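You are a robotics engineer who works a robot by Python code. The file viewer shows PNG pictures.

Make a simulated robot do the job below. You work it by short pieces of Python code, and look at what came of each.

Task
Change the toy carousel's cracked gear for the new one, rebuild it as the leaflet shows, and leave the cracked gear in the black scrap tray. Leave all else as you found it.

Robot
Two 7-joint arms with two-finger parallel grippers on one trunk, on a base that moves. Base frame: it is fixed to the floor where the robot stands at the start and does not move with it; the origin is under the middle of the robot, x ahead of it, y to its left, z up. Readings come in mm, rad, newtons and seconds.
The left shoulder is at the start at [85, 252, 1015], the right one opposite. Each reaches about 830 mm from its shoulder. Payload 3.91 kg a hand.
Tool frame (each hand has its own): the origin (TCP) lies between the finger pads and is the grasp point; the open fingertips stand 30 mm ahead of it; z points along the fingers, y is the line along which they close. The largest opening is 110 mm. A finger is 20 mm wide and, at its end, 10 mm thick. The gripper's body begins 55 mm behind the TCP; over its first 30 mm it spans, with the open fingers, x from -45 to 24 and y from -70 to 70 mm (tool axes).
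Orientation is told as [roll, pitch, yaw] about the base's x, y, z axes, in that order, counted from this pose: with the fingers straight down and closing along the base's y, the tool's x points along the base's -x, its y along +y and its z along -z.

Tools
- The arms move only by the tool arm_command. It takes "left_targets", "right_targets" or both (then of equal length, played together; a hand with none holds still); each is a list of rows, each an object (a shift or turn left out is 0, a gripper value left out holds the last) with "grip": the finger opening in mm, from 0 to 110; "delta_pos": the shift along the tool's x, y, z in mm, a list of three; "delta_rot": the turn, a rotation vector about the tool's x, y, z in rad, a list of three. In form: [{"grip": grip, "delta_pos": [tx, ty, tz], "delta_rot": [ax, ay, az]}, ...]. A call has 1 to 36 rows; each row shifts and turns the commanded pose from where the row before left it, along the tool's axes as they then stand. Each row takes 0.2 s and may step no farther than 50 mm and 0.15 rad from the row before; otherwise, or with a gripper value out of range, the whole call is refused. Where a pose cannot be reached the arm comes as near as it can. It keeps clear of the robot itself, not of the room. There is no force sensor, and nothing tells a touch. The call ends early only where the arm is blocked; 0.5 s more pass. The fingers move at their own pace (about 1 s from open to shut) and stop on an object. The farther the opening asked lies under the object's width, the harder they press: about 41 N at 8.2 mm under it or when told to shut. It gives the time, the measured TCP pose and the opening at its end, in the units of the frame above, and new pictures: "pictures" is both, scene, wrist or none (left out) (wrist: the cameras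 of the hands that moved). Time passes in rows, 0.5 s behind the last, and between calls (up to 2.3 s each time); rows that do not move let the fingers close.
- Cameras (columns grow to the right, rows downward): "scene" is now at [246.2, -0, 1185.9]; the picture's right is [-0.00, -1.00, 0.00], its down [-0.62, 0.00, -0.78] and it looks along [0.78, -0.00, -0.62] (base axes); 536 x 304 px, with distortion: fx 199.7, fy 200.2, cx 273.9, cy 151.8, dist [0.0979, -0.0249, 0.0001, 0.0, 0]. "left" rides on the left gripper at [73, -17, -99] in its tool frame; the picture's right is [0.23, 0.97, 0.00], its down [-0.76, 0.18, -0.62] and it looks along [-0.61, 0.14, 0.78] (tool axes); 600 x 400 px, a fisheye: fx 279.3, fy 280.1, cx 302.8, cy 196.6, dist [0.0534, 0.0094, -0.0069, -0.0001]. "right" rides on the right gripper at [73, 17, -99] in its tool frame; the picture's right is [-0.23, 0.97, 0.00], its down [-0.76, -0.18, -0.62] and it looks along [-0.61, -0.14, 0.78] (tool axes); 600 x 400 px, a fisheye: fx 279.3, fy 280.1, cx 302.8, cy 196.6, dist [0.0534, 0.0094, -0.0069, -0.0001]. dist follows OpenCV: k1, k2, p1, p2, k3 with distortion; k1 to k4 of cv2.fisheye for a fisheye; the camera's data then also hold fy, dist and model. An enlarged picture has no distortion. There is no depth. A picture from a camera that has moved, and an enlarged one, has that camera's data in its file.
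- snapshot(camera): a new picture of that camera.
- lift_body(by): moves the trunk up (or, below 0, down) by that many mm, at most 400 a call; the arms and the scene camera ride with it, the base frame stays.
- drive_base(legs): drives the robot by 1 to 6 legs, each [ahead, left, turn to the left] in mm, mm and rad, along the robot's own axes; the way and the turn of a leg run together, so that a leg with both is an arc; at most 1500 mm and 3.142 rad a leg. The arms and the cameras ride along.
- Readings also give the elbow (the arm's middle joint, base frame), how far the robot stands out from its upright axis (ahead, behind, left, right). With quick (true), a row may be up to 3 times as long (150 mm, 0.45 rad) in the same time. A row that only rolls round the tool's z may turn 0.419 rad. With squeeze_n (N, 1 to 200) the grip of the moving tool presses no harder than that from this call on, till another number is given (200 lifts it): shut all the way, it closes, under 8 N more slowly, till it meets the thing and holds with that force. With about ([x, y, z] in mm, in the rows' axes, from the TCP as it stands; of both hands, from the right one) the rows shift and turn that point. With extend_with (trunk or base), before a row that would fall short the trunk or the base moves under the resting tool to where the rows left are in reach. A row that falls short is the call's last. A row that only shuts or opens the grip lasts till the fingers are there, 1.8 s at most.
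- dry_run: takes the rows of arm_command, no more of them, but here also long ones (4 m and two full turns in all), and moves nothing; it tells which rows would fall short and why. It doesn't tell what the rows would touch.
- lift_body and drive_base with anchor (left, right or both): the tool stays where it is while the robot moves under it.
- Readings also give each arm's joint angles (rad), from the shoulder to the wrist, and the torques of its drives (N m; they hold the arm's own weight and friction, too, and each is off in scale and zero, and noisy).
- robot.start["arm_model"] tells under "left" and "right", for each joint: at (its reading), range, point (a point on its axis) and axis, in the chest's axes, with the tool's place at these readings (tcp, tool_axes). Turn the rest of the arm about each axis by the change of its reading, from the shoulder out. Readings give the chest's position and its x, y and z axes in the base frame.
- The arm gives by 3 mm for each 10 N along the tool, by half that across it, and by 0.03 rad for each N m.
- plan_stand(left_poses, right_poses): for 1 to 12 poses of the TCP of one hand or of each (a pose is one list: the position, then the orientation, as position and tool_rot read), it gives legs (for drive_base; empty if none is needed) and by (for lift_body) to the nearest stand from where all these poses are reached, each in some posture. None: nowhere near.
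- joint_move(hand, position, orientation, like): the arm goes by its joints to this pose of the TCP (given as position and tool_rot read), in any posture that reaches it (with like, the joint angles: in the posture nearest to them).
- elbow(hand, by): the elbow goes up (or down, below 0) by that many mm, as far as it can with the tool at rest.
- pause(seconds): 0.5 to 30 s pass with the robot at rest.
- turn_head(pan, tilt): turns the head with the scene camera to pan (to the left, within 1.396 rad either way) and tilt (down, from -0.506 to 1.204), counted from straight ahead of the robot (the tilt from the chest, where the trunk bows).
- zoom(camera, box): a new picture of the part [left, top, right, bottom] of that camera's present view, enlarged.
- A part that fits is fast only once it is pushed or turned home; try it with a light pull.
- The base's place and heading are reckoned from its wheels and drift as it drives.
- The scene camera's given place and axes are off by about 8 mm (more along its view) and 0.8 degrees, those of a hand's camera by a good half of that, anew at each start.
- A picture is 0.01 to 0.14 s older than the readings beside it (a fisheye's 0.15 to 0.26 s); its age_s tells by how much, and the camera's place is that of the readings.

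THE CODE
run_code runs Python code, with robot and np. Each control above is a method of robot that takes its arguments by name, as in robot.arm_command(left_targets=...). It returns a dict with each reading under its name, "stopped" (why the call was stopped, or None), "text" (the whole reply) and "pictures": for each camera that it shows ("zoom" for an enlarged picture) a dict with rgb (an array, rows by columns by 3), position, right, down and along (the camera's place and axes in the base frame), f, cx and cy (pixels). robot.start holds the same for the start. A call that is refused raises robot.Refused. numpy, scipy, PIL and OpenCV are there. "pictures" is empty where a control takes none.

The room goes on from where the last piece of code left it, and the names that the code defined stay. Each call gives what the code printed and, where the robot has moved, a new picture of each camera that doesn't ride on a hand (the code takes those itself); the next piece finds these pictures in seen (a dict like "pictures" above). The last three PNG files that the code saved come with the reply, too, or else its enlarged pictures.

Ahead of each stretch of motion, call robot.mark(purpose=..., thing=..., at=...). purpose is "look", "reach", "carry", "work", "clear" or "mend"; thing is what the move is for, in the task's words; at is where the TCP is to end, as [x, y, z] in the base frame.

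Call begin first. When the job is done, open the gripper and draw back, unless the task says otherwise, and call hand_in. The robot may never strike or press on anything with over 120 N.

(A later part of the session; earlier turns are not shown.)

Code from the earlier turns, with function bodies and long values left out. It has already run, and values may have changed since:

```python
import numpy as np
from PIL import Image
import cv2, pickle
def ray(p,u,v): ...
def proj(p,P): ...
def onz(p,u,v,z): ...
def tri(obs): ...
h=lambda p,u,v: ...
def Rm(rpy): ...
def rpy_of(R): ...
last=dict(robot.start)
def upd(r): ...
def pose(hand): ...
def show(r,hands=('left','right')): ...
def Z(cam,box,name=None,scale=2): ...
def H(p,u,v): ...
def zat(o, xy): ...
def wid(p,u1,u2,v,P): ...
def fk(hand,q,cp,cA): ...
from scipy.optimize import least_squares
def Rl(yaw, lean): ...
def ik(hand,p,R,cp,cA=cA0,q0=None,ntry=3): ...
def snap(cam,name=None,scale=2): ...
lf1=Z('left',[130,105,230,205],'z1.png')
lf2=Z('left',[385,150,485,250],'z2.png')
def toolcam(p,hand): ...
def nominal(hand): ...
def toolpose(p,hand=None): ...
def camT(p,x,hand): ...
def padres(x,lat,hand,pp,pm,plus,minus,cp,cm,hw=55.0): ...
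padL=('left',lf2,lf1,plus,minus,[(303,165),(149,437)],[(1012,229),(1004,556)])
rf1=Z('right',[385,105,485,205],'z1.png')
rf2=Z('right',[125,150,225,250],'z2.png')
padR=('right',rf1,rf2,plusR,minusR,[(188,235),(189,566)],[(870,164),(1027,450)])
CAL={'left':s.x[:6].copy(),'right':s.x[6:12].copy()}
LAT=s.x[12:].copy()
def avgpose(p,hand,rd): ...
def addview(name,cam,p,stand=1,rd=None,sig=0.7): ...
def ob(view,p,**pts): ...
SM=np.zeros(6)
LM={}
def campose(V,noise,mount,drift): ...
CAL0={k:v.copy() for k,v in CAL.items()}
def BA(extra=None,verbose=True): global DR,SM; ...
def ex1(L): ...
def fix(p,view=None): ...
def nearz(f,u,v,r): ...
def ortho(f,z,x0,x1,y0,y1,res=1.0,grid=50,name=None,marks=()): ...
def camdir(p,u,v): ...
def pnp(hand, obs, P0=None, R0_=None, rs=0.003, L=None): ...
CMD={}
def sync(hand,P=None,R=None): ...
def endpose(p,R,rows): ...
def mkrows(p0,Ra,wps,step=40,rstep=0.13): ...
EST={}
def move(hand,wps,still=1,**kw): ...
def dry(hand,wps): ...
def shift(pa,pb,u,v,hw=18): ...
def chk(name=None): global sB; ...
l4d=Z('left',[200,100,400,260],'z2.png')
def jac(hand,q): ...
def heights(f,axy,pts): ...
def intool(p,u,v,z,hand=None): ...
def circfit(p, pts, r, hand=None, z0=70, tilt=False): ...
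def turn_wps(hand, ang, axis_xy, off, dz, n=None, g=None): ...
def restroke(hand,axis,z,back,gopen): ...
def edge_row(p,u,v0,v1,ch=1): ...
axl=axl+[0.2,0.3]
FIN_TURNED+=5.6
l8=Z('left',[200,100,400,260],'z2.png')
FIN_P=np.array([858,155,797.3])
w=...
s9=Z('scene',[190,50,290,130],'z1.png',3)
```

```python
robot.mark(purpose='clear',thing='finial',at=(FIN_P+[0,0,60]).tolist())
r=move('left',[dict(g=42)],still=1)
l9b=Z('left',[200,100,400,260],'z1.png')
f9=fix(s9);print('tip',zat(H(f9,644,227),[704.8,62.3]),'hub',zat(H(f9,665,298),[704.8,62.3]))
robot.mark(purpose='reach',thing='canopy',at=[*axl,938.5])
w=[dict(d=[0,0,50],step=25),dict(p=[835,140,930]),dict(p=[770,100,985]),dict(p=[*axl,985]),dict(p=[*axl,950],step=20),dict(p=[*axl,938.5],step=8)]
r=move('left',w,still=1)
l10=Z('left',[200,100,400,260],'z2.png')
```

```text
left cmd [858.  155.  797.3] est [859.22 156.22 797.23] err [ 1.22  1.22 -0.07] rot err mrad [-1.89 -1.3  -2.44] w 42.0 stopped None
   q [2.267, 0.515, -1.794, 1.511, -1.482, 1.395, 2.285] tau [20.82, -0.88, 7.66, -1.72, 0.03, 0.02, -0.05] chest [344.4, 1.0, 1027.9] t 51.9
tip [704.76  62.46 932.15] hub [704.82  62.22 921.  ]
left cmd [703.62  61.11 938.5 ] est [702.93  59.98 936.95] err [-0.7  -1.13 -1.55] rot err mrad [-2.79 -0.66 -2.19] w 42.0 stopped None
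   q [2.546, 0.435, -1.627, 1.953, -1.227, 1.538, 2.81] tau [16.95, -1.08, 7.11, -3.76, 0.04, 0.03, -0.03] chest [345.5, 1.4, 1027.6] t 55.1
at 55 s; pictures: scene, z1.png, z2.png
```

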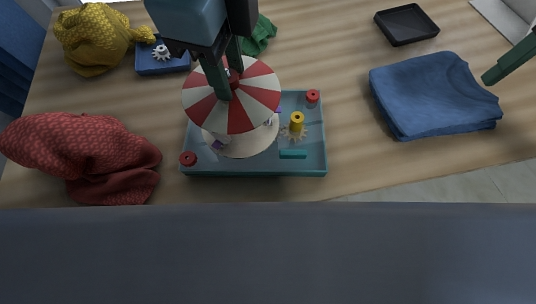

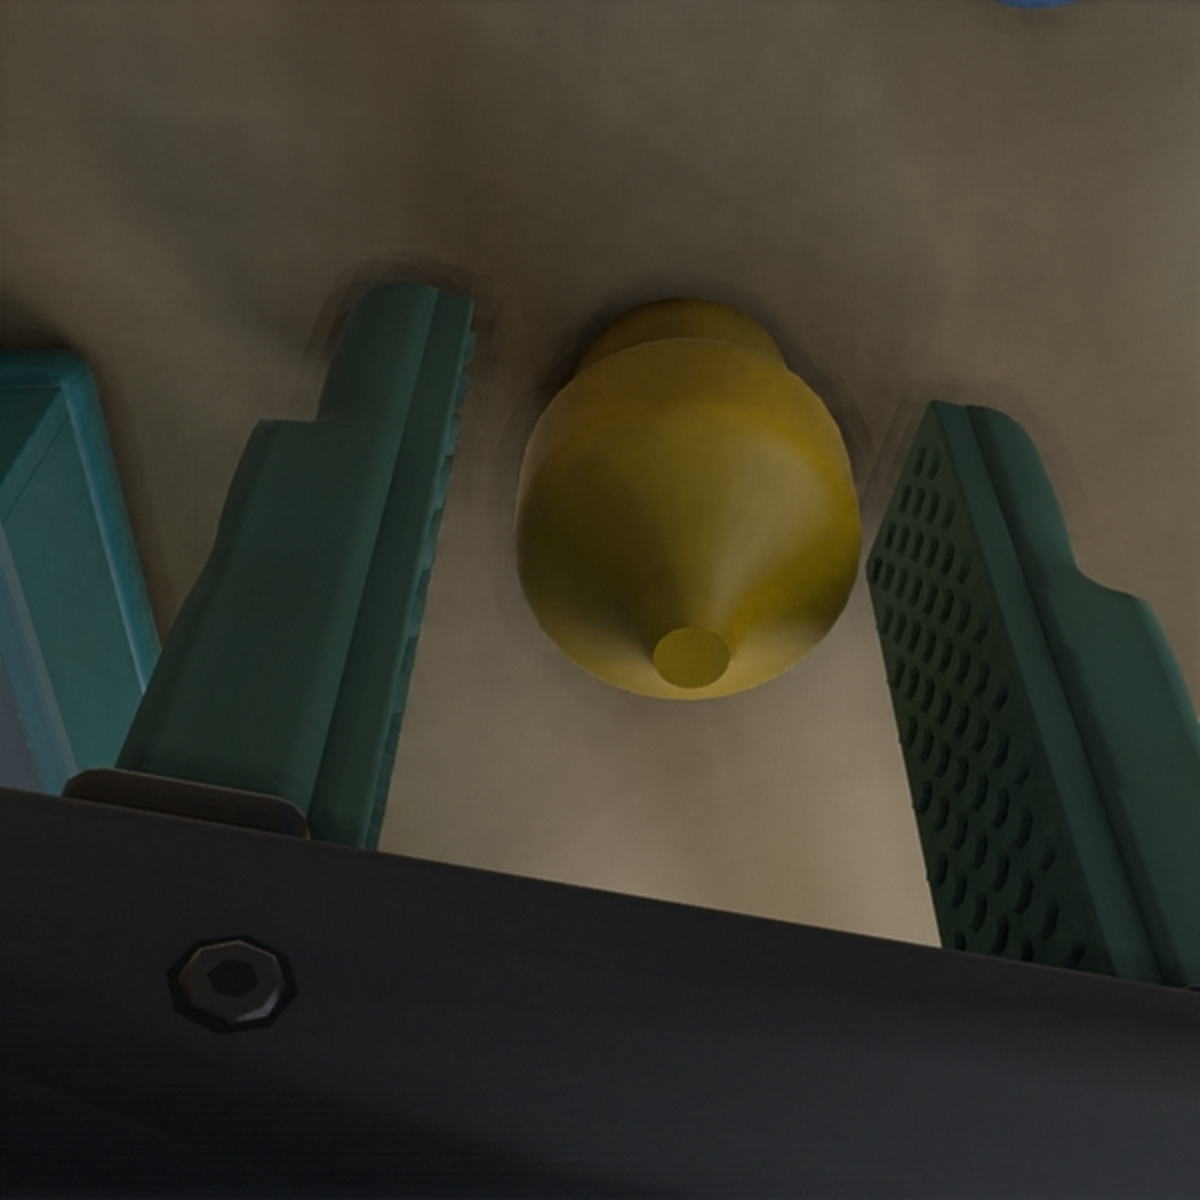

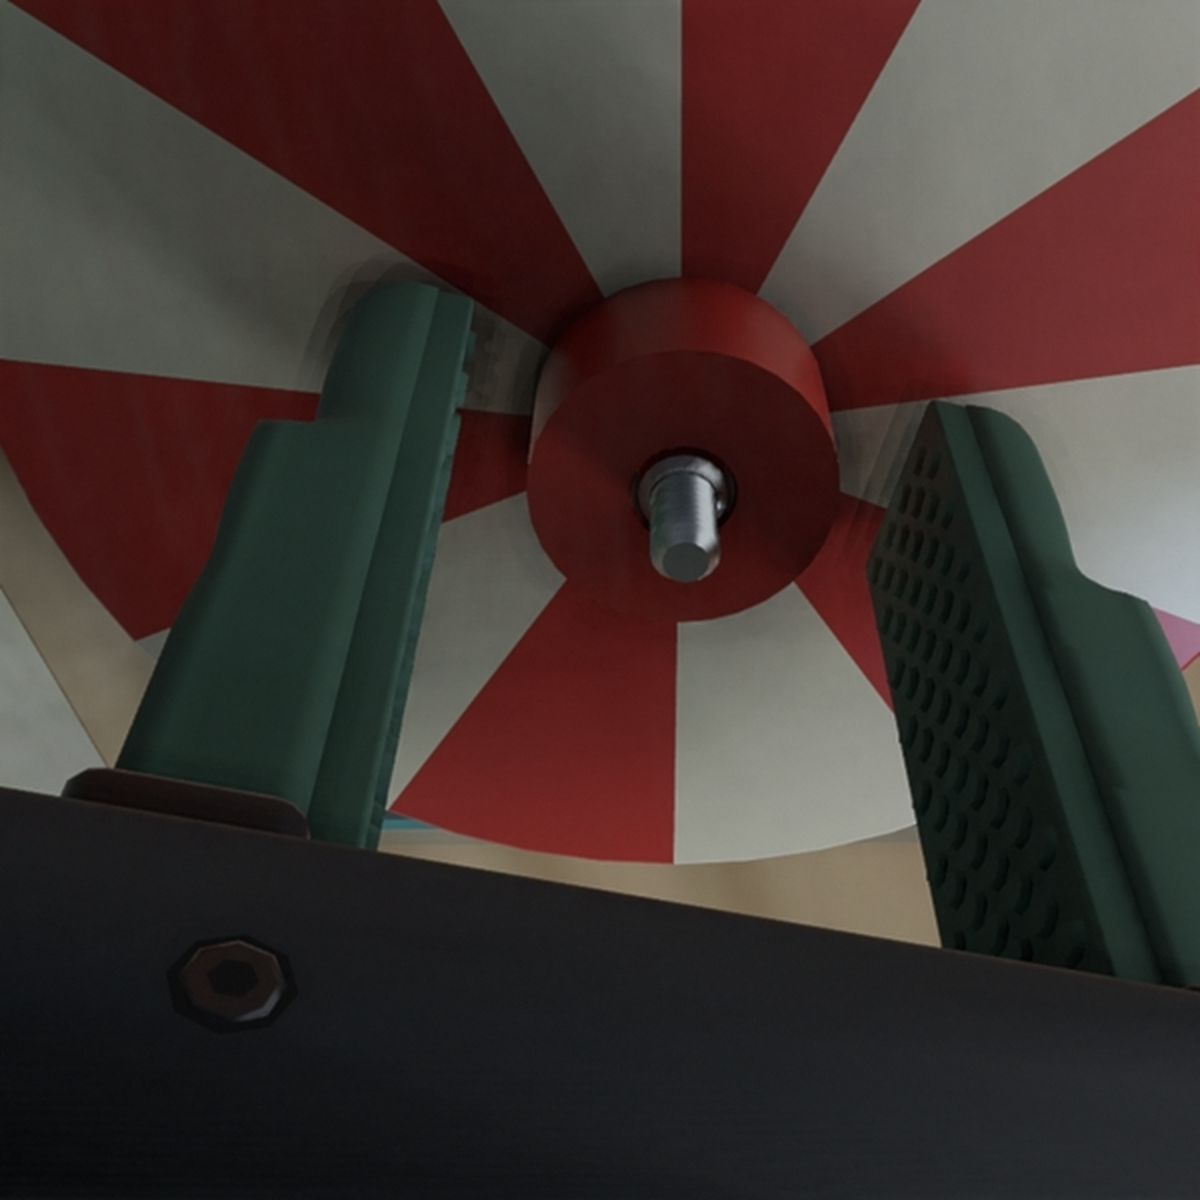

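```python
from scipy.ndimage import map_coordinates, gaussian_filter
def TF(p): return camT(p,CAL[p['cam']],p['cam'])
def fitcircle(f,c0,r0,normal=(0,0,1),free='z',arcs=((0,360),),win=5,iters=4,n=72,draw=None,quiet=False):
    # circle in f's frame; free: 'z' (radius known), 'r' (height known) or '' (both known)
    nrm=np.array(normal,float);nrm/=np.linalg.norm(nrm);e1=np.cross([0,1,0],nrm);e1/=np.linalg.norm(e1);e2=np.cross(nrm,e1)
    im=gaussian_filter(f['rgb'].astype(float),(0.8,0.8,0));c=np.array(c0,float);r=r0
    an=np.radians(np.concatenate([np.arange(a,b,360/n) for a,b in arcs]));U=np.outer(np.cos(an),e1)+np.outer(np.sin(an),e2)
    for it in range(iters):
        uv=proj(f,c+r*U);tg=proj(f,c+r*(np.outer(np.cos(an+.01),e1)+np.outer(np.sin(an+.01),e2)))-uv;nn=np.stack([tg[:,1],-tg[:,0]],1);nn/=np.linalg.norm(nn,axis=1)[:,None]
        wn=max(win/(1.5**it),2);ts=np.arange(-wn,wn+.01,.25);S=uv[:,None]+ts[None,:,None]*nn[:,None]
        v=np.stack([map_coordinates(im[...,k],[S[...,1],S[...,0]],order=1,mode='nearest') for k in range(3)],-1)
        g=np.linalg.norm(v[:,4:]-v[:,:-4],axis=-1);i=g.argmax(1);E=uv+ts[i+2][:,None]*nn;wt=np.minimum(g.max(1)/np.median(g.max(1)),1)*((i>0)&(i<g.shape[1]-1))
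        def res(x):
            cc=c+x[0]*e1+x[1]*e2+(x[2]*nrm if free=='z' else 0);rr=r+(x[2] if free=='r' else 0)
            return np.r_[wt*np.sum((proj(f,cc+rr*U)-E)*nn,1),x[2]*1e-3]
        s=least_squares(res,np.zeros(3),loss='cauchy',f_scale=0.5);x=s.x
        c=c+x[0]*e1+x[1]*e2+(x[2]*nrm if free=='z' else 0);r=r+(x[2] if free=='r' else 0)
    if not quiet: print('circle',c.round(2),'r',round(r,2),'median res px',np.median(abs(s.fun)).round(2))
    if draw is not None: draw.append(proj(f,c+r*U))
    return c,r
def overlay(p,pts,name,gain=1.0,crop=None):
    s=p.get('scale',2);im=np.array(Image.fromarray(np.clip(p['rgb']*gain,0,255).astype(np.uint8)).resize((p['rgb'].shape[1]*s,p['rgb'].shape[0]*s),Image.LANCZOS))
    cols=[(0,255,0),(255,255,0),(0,255,255),(255,0,255),(255,128,0)]
    for j,uv in enumerate(pts):
        for u,v in np.atleast_2d(uv): cv2.circle(im,(int(round(((u+.5)*s-.5)*16)),int(round(((v+.5)*s-.5)*16))),24,cols[j%5],-1,cv2.LINE_AA,4)
    Image.fromarray(im).save(name)
l10b=Z('left',[275,135,355,215]);f=TF(l10b);d=[]
c,_=fitcircle(f,intool(l10,684,480,17),14,draw=d,win=8)
c2,_=fitcircle(f,c,4.6,free='r',draw=d,win=5)
print('axle tip',intool(l10,684,563,c[2]-11.1))
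overlay(l10b,d,'z1.png',1.6)
```

```text
circle [ 3.83 -0.49 16.44] r 14 median res px 0.35
circle [ 3.69 -0.59 16.44] r 4.55 median res px 0.14
axle tip [ 2.49 -0.73  5.34]
at 55 s; pictures: z1.png
```

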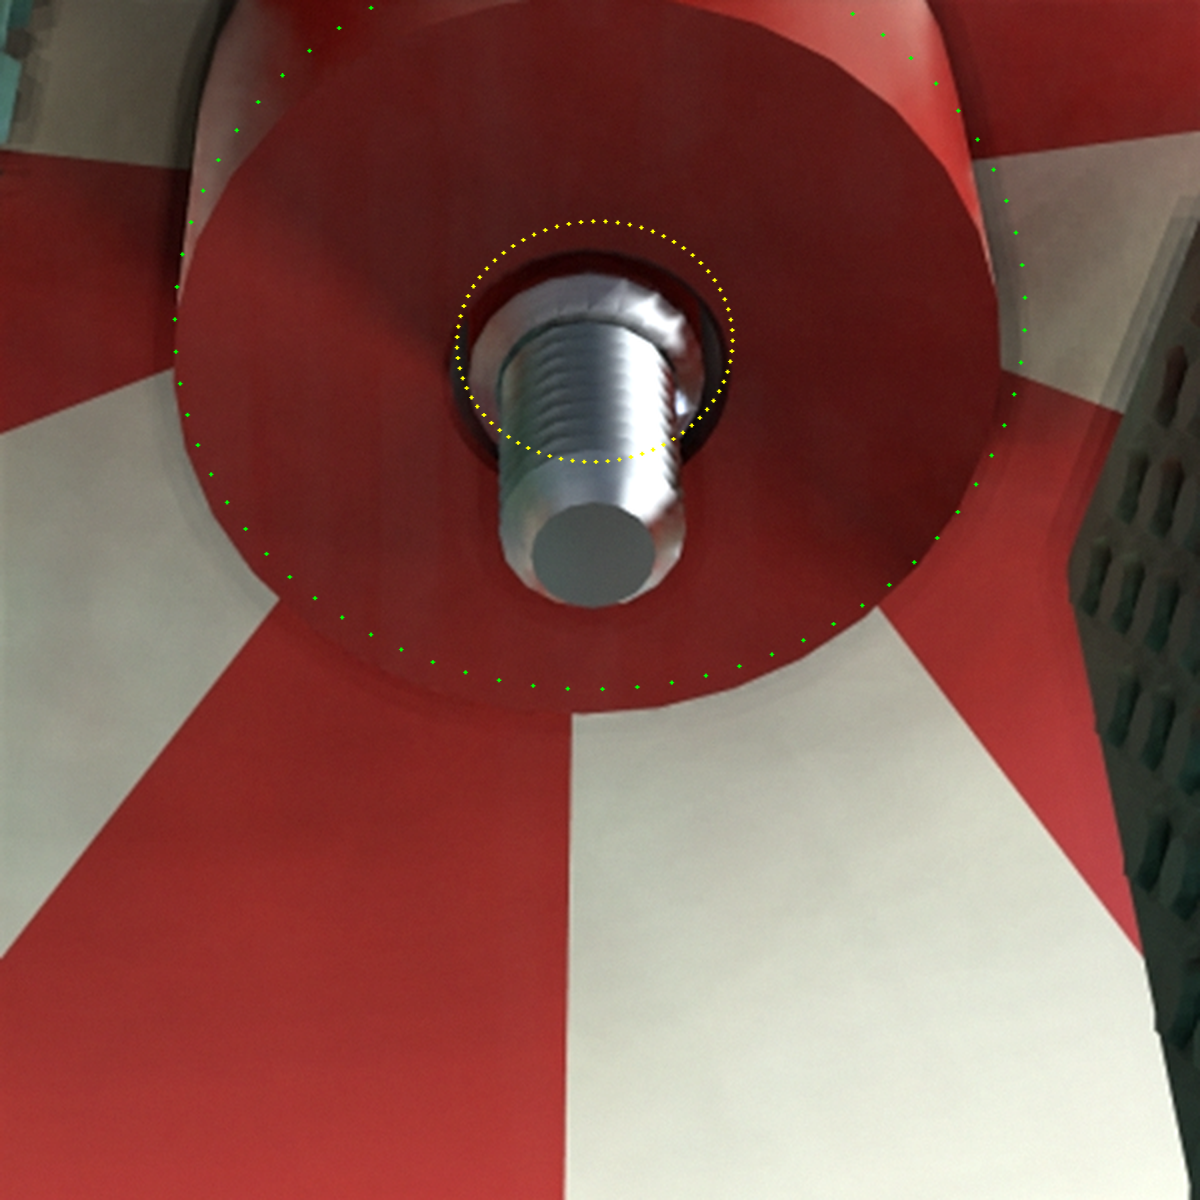

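```python
pts=[(175,355),(1001,360),(590,714),(610,-3),(278,598),(877,607),(828,60)]
print(circfit(l10b,pts,14,z0=17))
d=[]
c,_=fitcircle(f,circfit(l10b,pts,14,z0=17)[0],14,draw=d,win=3)
c2,_=fitcircle(f,c,4.6,free='r',draw=d,win=4,arcs=((-110,110),))
for dz in (-11.1,-12,-13): print('axle tip',intool(l10b,593,554,c[2]+dz))
print('hole',intool(l10b,592,372,17))
# canopy rim in a wide view
l10c=Z('left',[130,0,490,230]);fc=TF(l10c);d2=[]
c3,_=fitcircle(fc,c+[0,0,30.5],74.5,draw=d2,win=8)
overlay(l10b,d,'z1.png',1.6);overlay(l10c,d2,'z2.png',1.6)
```

```text
(array([ 0.82, -0.06, 19.16]), array([-0.  ,  0.02, -0.01, -0.01,  0.01, -0.  , -0.  ]))
circle [ 0.87 -0.11 19.15] r 14 median res px 0.13
circle [ 1.1  -0.16 19.15] r 4.6 median res px 0.19
axle tip [ 0.93 -0.1   8.05]
axle tip [ 1.49 -0.27  7.15]
axle tip [ 2.12 -0.45  6.15]
hole [ 2.31 -0.3  17.  ]
circle [ 1.5  -0.48 48.34] r 74.5 median res px 0.14
at 55 s; pictures: z1.png, z2.png
```

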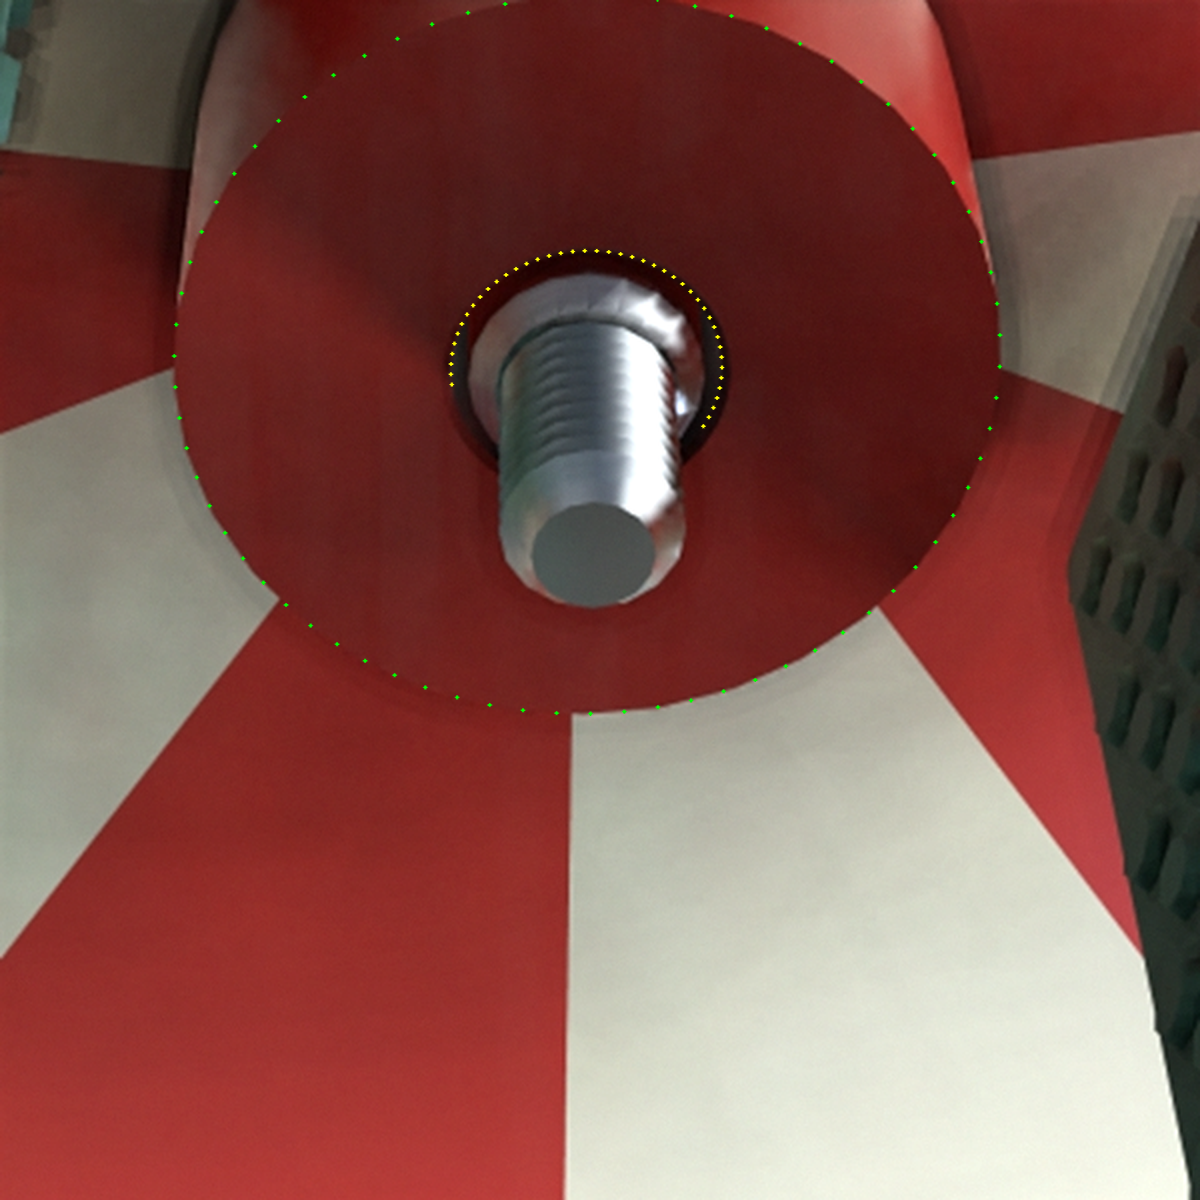

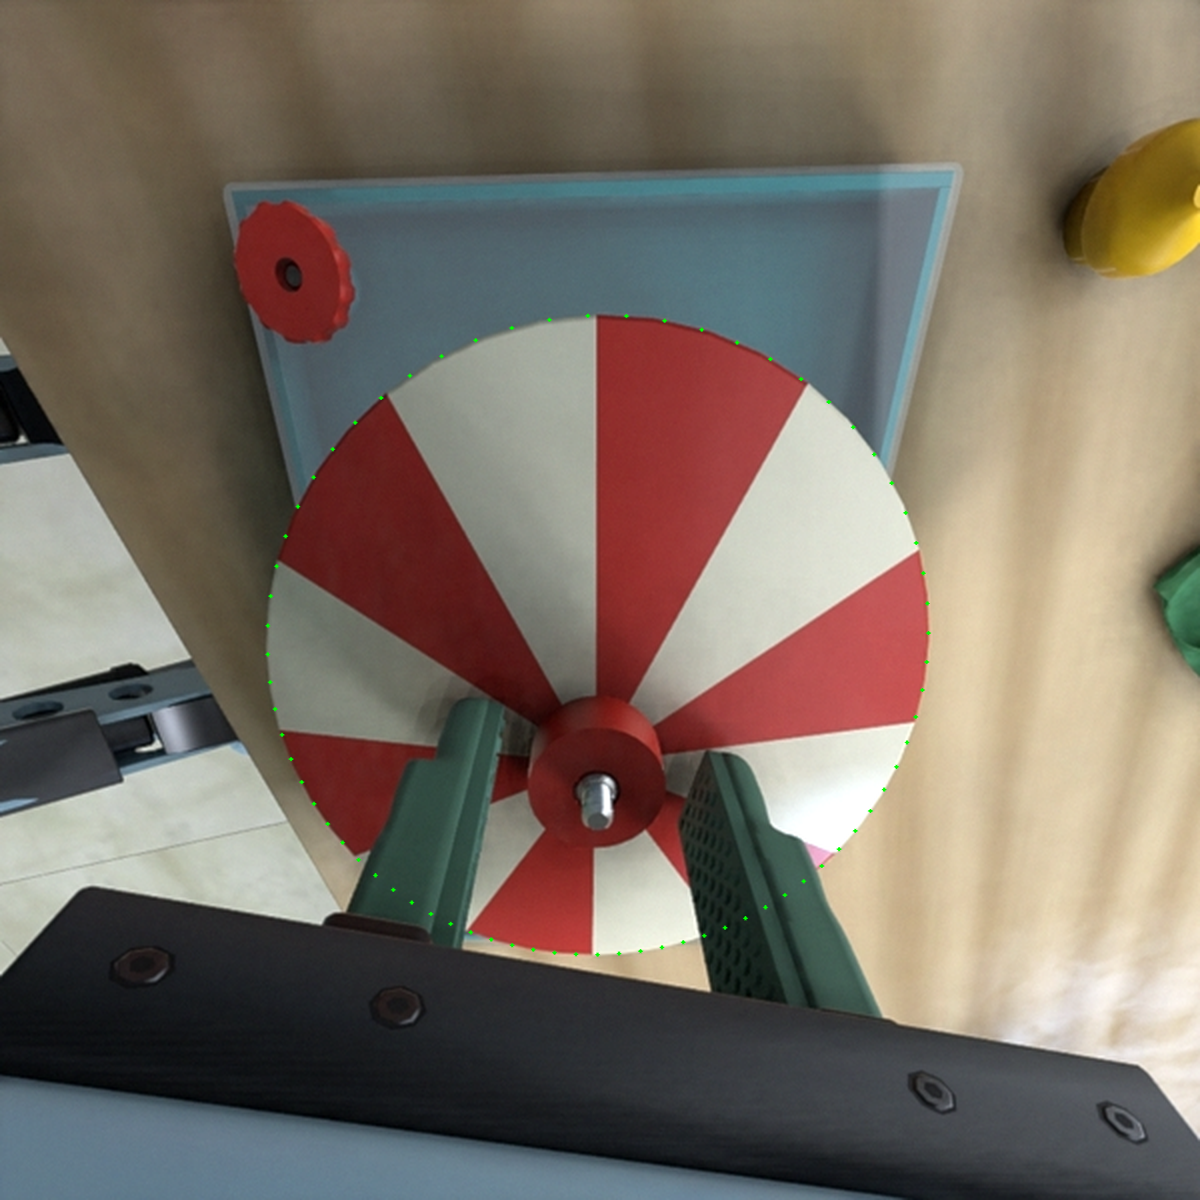

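```python
lg1=Z('left',[215,125,295,205],'z1.png');lg2=Z('left',[335,155,415,235],'z2.png')
for p,n in((lg1,'z1.png'),(lg2,'z2.png')): overlay(p,[],n,1.8)
print(last['left_grip_width'])
```

```text
42.0
at 55 s; pictures: z1.png, z2.png
```

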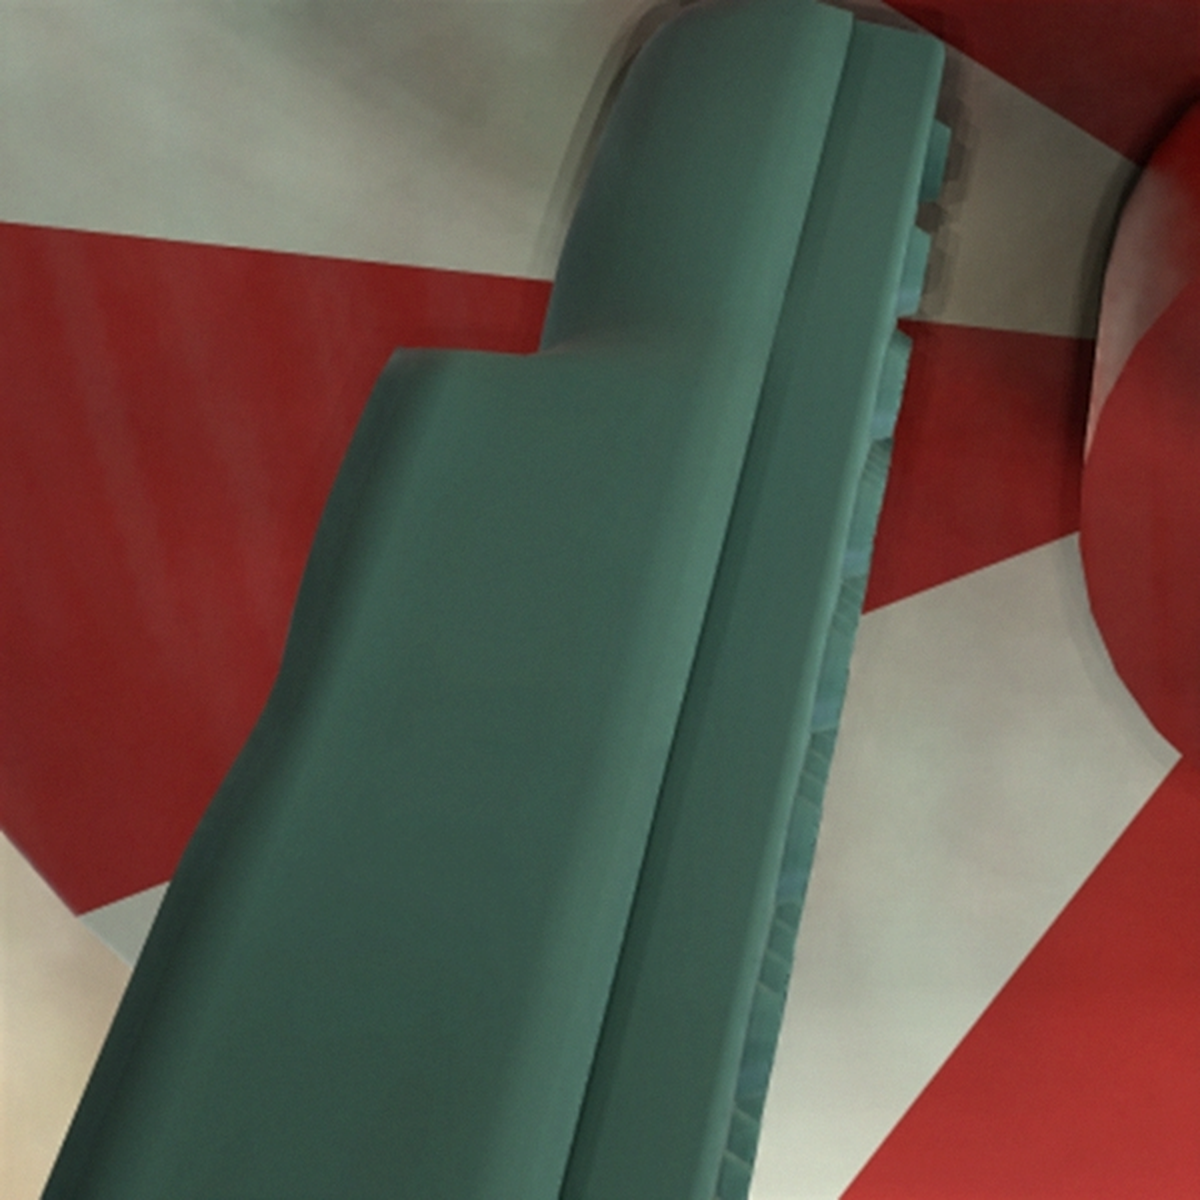

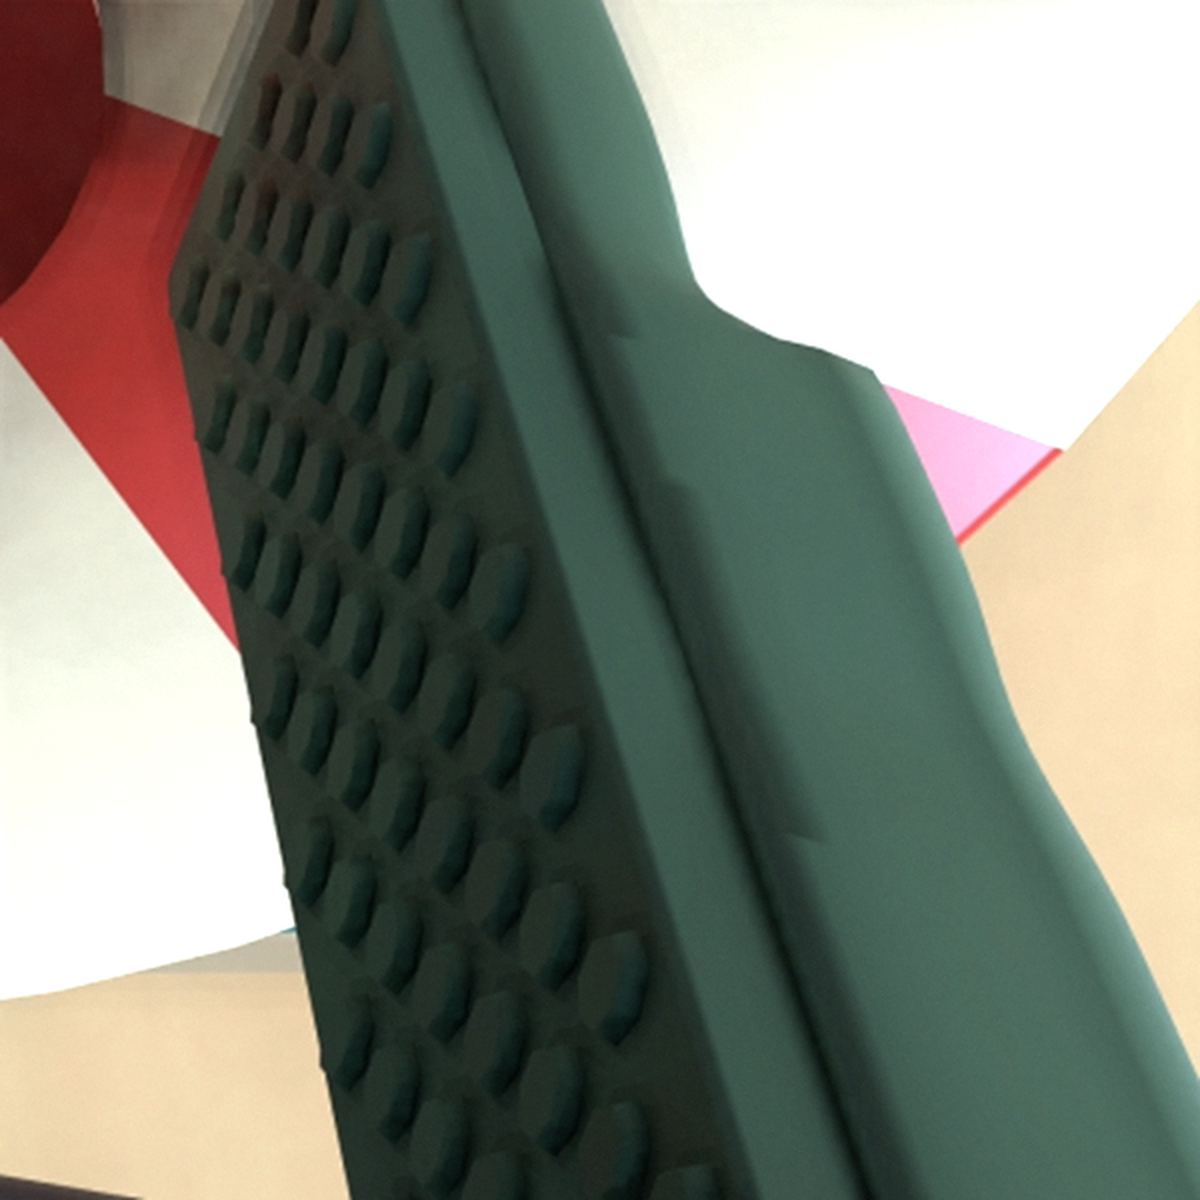

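```python
def padres2(x,lat,hand,pp,pm,plus,minus,cp,cm,w,dn,dc):
    a=padres(x,lat,hand,pp,pm,plus,minus,cp,cm,hw=w/2+dn);b=padres(x,lat,hand,pp,pm,plus,minus,cp,cm,hw=w/2+dc)
    a[104:108]=b[104:108];a[-4:]=b[-4:];return a
def allres(v):
    xl,xr,lat,dn=v[:6],v[6:12],v[12:17],v[17];J=v[18:21];S=v[21:24];dc=v[24]
    o=[padres2(xl,lat,*padL,110.2,dn,dc),padres2(xr,lat,*padR,110.2,dn,dc)]
    def pr(p,x,hand,X,uv): o.append((proj(camT(p,x,hand),X)*2+.5-np.array(uv)).ravel())
    for X,lst in((J,[(lf1,-1,110.2,(941,209)),(lg1,-1,42,(853,14)),(lf2,1,110.2,(359,175)),(l10,1,42,(967,405))]),(S,[(lf1,-1,110.2,(487,409)),(lg1,-1,42,(395,349)),(lf2,1,110.2,(752,521)),(lg2,1,42,(874,371))])):
        for p,sg,w_,uv in lst: pr(p,xl,'left',[X[0],sg*(w_/2+X[1]),X[2]],uv)
    pr(rf1,xr,'right',[J[0],55.1+J[1],J[2]],(259,215));pr(rf2,xr,'right',[J[0],-55.1-J[1],J[2]],(808,174))
    x0,s_,z0,t_,cw=lat
    for j,k,uv in[(-2,7,(369,145)),(-1,7,(408,280)),(0,7,(450,430)),(1,7,(499,593)),(2,7,(551,779)),(3,7,(613,989)),(0,0,(191,298)),(1,0,(213,418)),(2,0,(242,556)),(3,0,(273,698)),(2,6,(495,739)),(3,6,(552,936)),(0,6,(404,406))]:
        pr(lg2,xl,'left',[x0+k*s_,21+dn,z0-(k+2*j)*t_],uv)
    pr(lg1,xl,'left',[cw,-21-dc,30],(946,43))
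    return np.concatenate(o)
s=least_squares(allres,np.r_[CAL0['left'],CAL0['right'],LAT,0.3,10,4,30,8,14,5,0.6],loss='soft_l1')
np.set_printoptions(precision=4);print(s.x,np.sqrt(np.mean(s.fun**2)));np.set_printoptions(precision=2);print(s.fun[-48:].round(0))
```

```text
[-2.4097 -3.3048 -4.7147  0.014   0.0005  0.0064 -4.6194  1.9858  0.4379 -0.0016  0.0022  0.0011 -7.2712  2.1077 25.7619  4.209   9.7179  0.5527 10.153
  4.1402 29.6668 10.0169 14.6157  0.678   0.7654] 1.3413770961203795
[ 1.  1. -0.  1.  1. -1. -1. -1. -2.  2. -0. -0.  1.  1. -6. -2.  0. -3. -0.  0. -0.  2. -0.  0.  0. -2. -1. -0.  1. -1. -1. -3. -1. -6.  3. -3.  2. -7.  2.
 -1.  2. -2. -1. -2.  1. -2. -0. -0.]
at 55 s; pictures: none, as the robot has not moved
```

```python
CAL0={'left':s.x[:6].copy(),'right':s.x[6:12].copy()};CAL={k:v.copy() for k,v in CAL0.items()}
s_=BA(ex1,verbose=False);print(s_.cost,CAL,SM);print({k:LM[k].round(1).tolist() for k in('tip','nutA','nutB','knob','gear','wNR','wFR','c0','c180')})
f=TF(l10b);c,_=fitcircle(f,circfit(l10b,pts,14,z0=17)[0],14,win=3)
c3,_=fitcircle(TF(l10c),c+[0,0,30],75,win=6)
print('finial tip in tool',intool(l8,690,664,-5.5),intool(l4d,698,652,-5))
P,R=CMD['left'];print('axis by cmd',P+R@c,'by est',EST['left'][0]+EST['left'][1]@c)
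```

```text
20.293120261373396 {'left': array([-2.35, -3.31, -4.8 ,  0.01,  0.  ,  0.01]), 'right': array([-4.69,  1.99,  0.47, -0.  ,  0.  ,  0.  ])} [-1.97  3.99  8.8  -0.    0.01  0.01]
{'tip': [703.7, 60.0, 966.7], 'nutA': [628.4, 146.9, 809.1], 'nutB': [767.2, -85.9, 809.0], 'knob': [701.1, -48.3, 826.3], 'gear': [926.9, 265.0, 779.7], 'wNR': [606.7, -102.3, 790.3], 'wFR': [793.6, -106.1, 790.5], 'c0': [778.4, 58.3, 892.2], 'c180': [629.7, 60.9, 892.3]}
circle [ 1.65 -0.37 17.43] r 14 median res px 0.13
circle [ 1.83 -0.6  47.58] r 75 median res px 0.12
finial tip in tool [-0.05  0.15 -5.5 ] [ 0.88  0.58 -5.  ]
axis by cmd [703.7   62.79 921.07] by est [703.01  61.62 919.52]
at 55 s; pictures: none, as the robot has not moved
```

```python
def tooldelta(hand,t): return CMD[hand][1]@np.array(t,float)
robot.mark(purpose='reach',thing='canopy',at=[703.7,62.8,938.5])
r=move('left',[dict(d=tooldelta('left',[1.7,-0.45,0])),dict(g=0)],still=1)
CAN_G=CMD['left'][0].copy()
p=Z('left',[275,135,355,215]);c,_=fitcircle(TF(p),[0,0,17.4],14,win=12,iters=6)
CAN_P=np.array([783,251,809.0])
robot.mark(purpose='carry',thing='canopy',at=CAN_P.tolist())
r=move('left',[dict(d=[0,0,6],n=2)],still=1)
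p=Z('left',[200,100,400,260],'z1.png');chk()
```

```text
left cmd [703.63  62.87 938.5 ] est [703.9   62.04 937.92] err [ 0.27 -0.83 -0.58] rot err mrad [-0.45 -0.41 -1.78] w 27.0 stopped None
   q [2.571, 0.436, -1.644, 1.955, -1.208, 1.527, 2.803] tau [16.78, -0.13, 7.06, -3.38, -0.07, -0.04, -0.01] chest [344.9, -0.0, 1024.8] t 56.0
circle [-0.32  0.08 16.04] r 14 median res px 0.12
left cmd [703.63  62.87 944.5 ] est [702.85  62.18 943.49] err [-0.78 -0.69 -1.01] rot err mrad [-1.05  0.27 -2.55] w 26.8 stopped None
   q [2.578, 0.436, -1.635, 1.948, -1.199, 1.536, 2.798] tau [17.39, -1.17, 7.43, -4.0, 0.07, 0.13, -0.07] chest [344.9, -0.0, 1024.8] t 56.7
{'cloth': [1.06, -1.1, 1.0], 'nutA': [-3.91, -1.59, 0.99], 'nutB': [-1.69, -1.34, 1.0], 'knob': [-2.35, -1.38, 0.99], 'NR': [-2.38, -0.52, 1.0], 'NL': [-3.82, -1.48, 0.99]}
at 57 s; pictures: scene, z1.png
```

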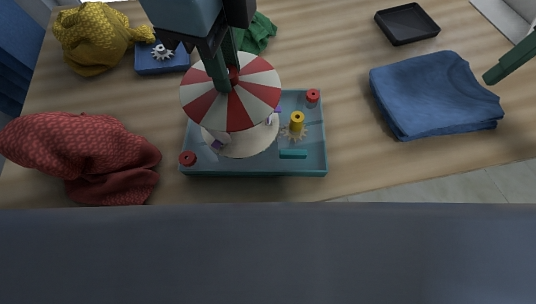

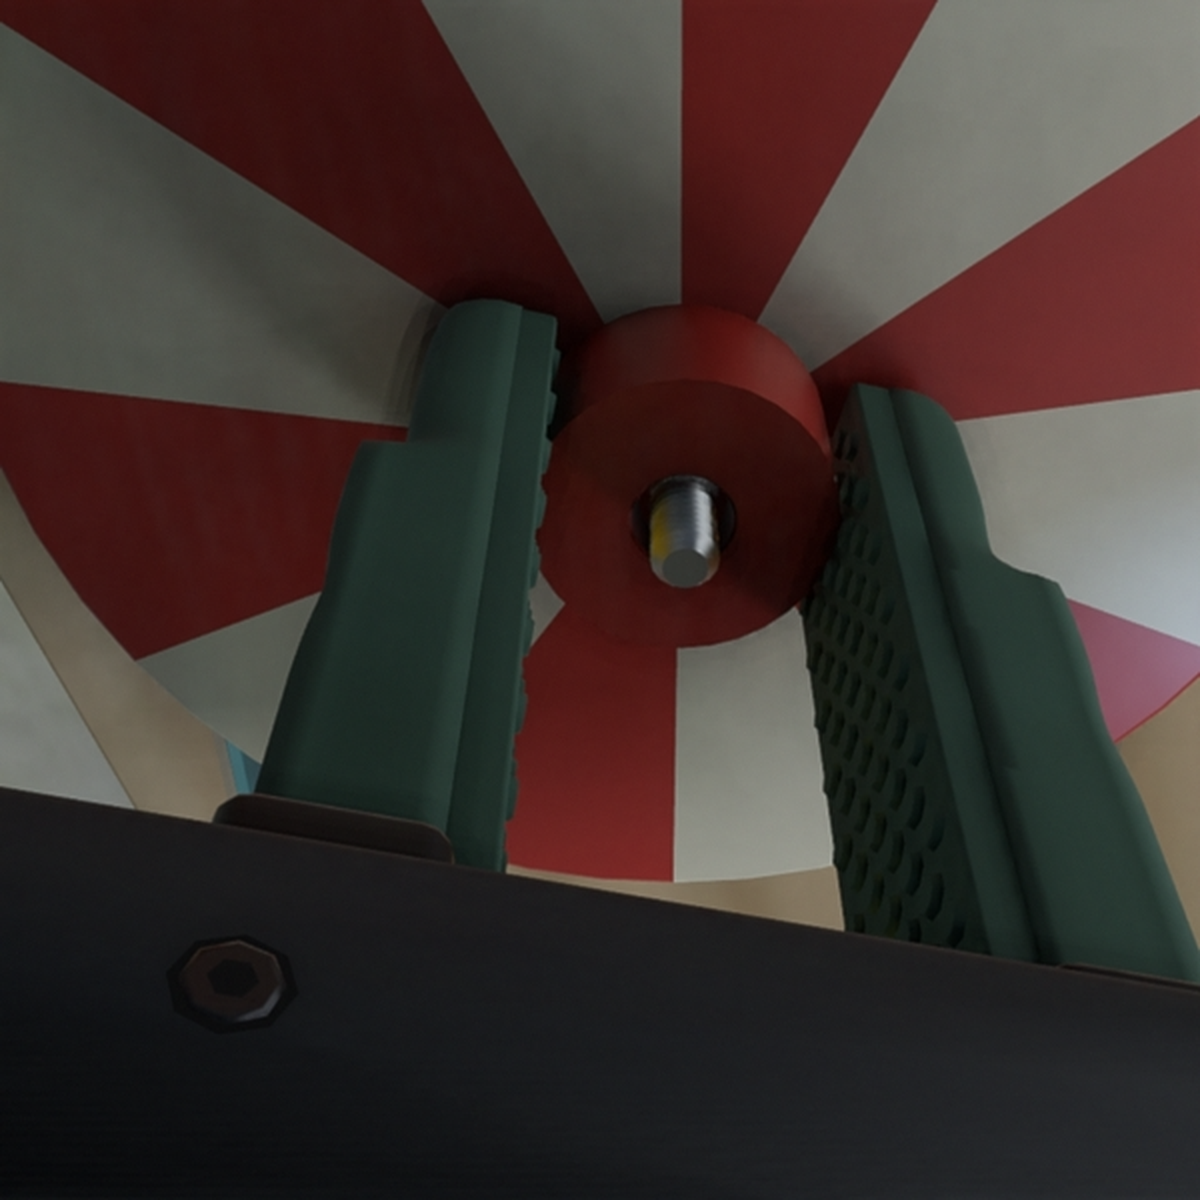

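```python
w=[dict(d=[0,0,42],step=11),dict(d=[0,0,16]),dict(p=[745,160,1000]),dict(p=[778,238,940]),dict(p=[783,251,890]),dict(p=[783,251,840],step=25)]
dry('left',w)
r=move('left',w,still=1)
s11=Z('scene',[200,55,310,175],'z1.png',3)
l11=snap('left','z2.png')
P,R=EST['left'];an=np.radians(np.arange(0,360,6))
overlay(l11,[proj(fix(l11),np.stack([783+75*np.cos(an),251+75*np.sin(an),759+0*an],1))],'z2.png',1.3)
```

```text
every row is in reach
left cmd [783. 251. 840.] est [782.56 252.76 841.27] err [-0.44  1.76  1.27] rot err mrad [ 0.24  0.17 -1.59] w 26.8 stopped None
   q [2.368, 0.892, -1.754, 1.897, -1.473, 1.496, 2.299] tau [18.11, -1.8, 8.15, -1.51, 0.1, 0.11, 0.01] chest [345.4, 0.2, 1024.3] t 60.2
at 60 s; pictures: scene, z1.png, z2.png
```

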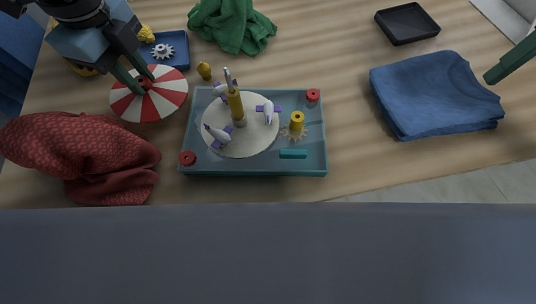

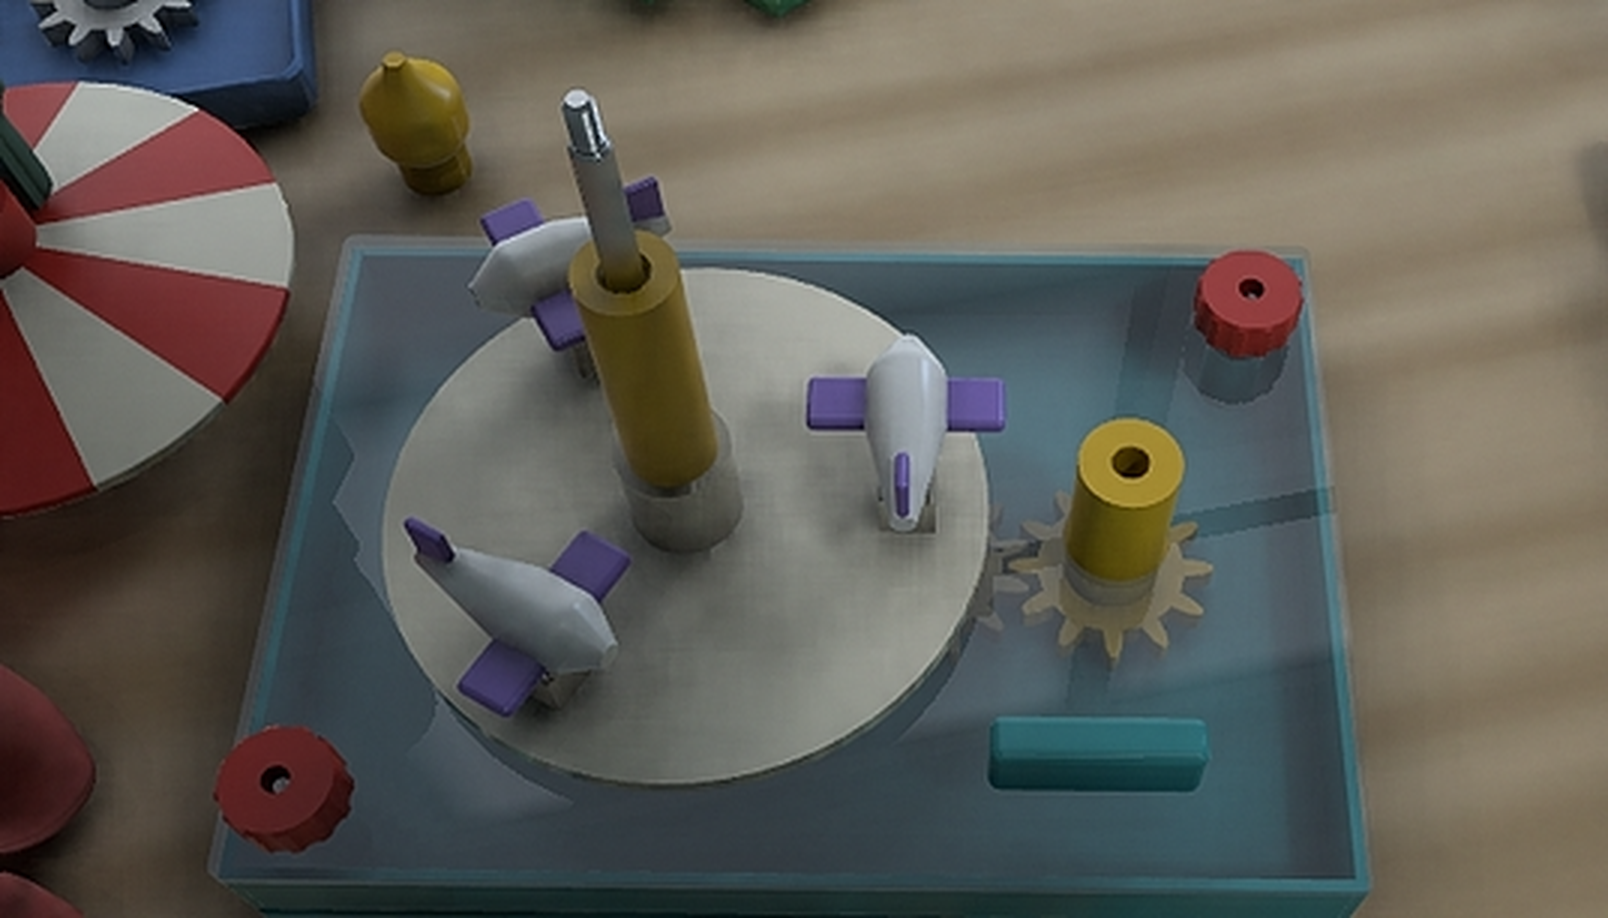

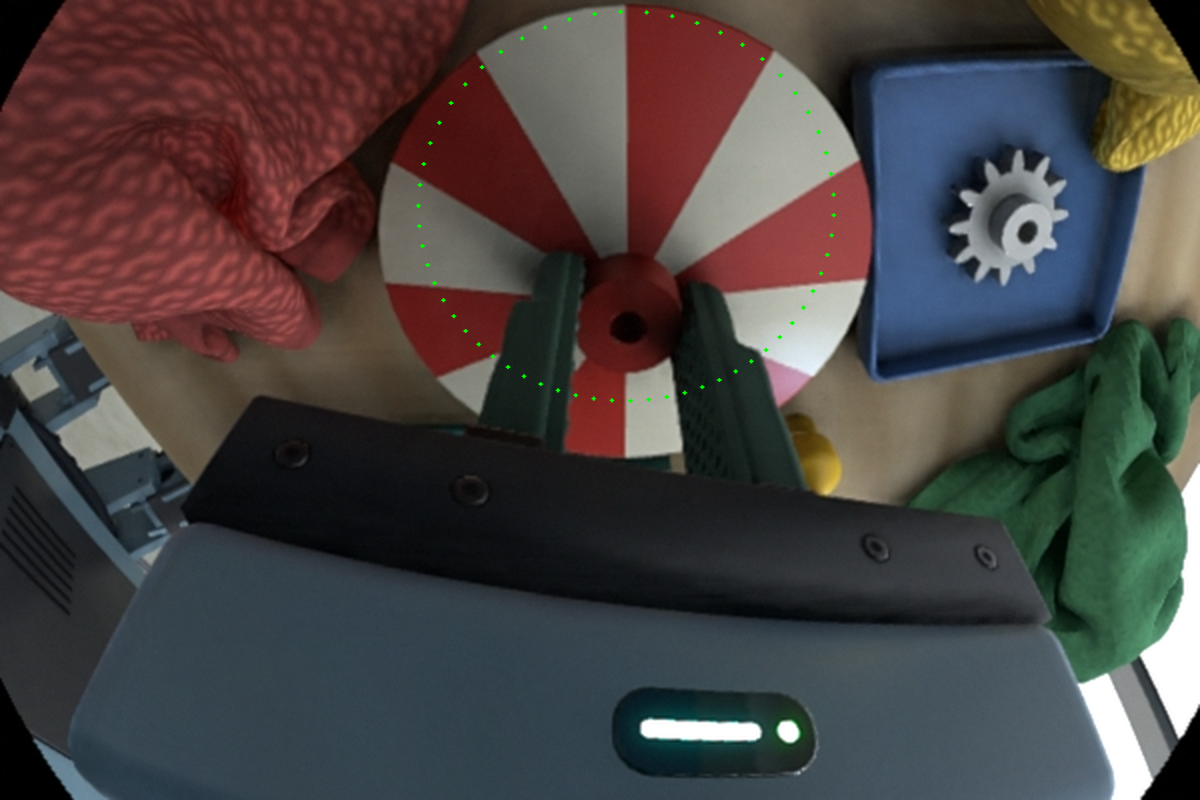

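```python
f=fix(s11);AX=np.array([704.3,62.3])
print('axle tip',zat(H(f,577,99),AX),'sleeve top',zat(H(f,624,272),AX))
print(heights(f,AX,[(668,487,11),(672,497,14),(684,551,14)]))
print('nutA',onz(*H(f,275,779),809),'nutB',onz(*H(f,1251,289),809),'knob',onz(*H(f,1130,462),826.3))
print('finial tip',onz(*H(f,393,60),761+43))
f9=fix(s9);print('tip',zat(H(f9,644,227),AX),'hub',zat(H(f9,665,298),AX))
l11b=Z('left',[465,60,545,150],'z1.png');addview('l11','left',l11)
```

```text
axle tip [704.32  62.21 933.8 ] sleeve top [704.36  62.1  889.89]
[np.float64(830.49), np.float64(830.61), np.float64(807.05)]
nutA [629.89 149.96 809.  ] nutB [767.51 -83.42 809.  ] knob [701.85 -45.58 826.3 ]
finial tip [855.83 154.87 804.  ]
tip [704.31  62.28 933.9 ] hub [704.37  62.04 922.77]
at 60 s; pictures: z1.png
```

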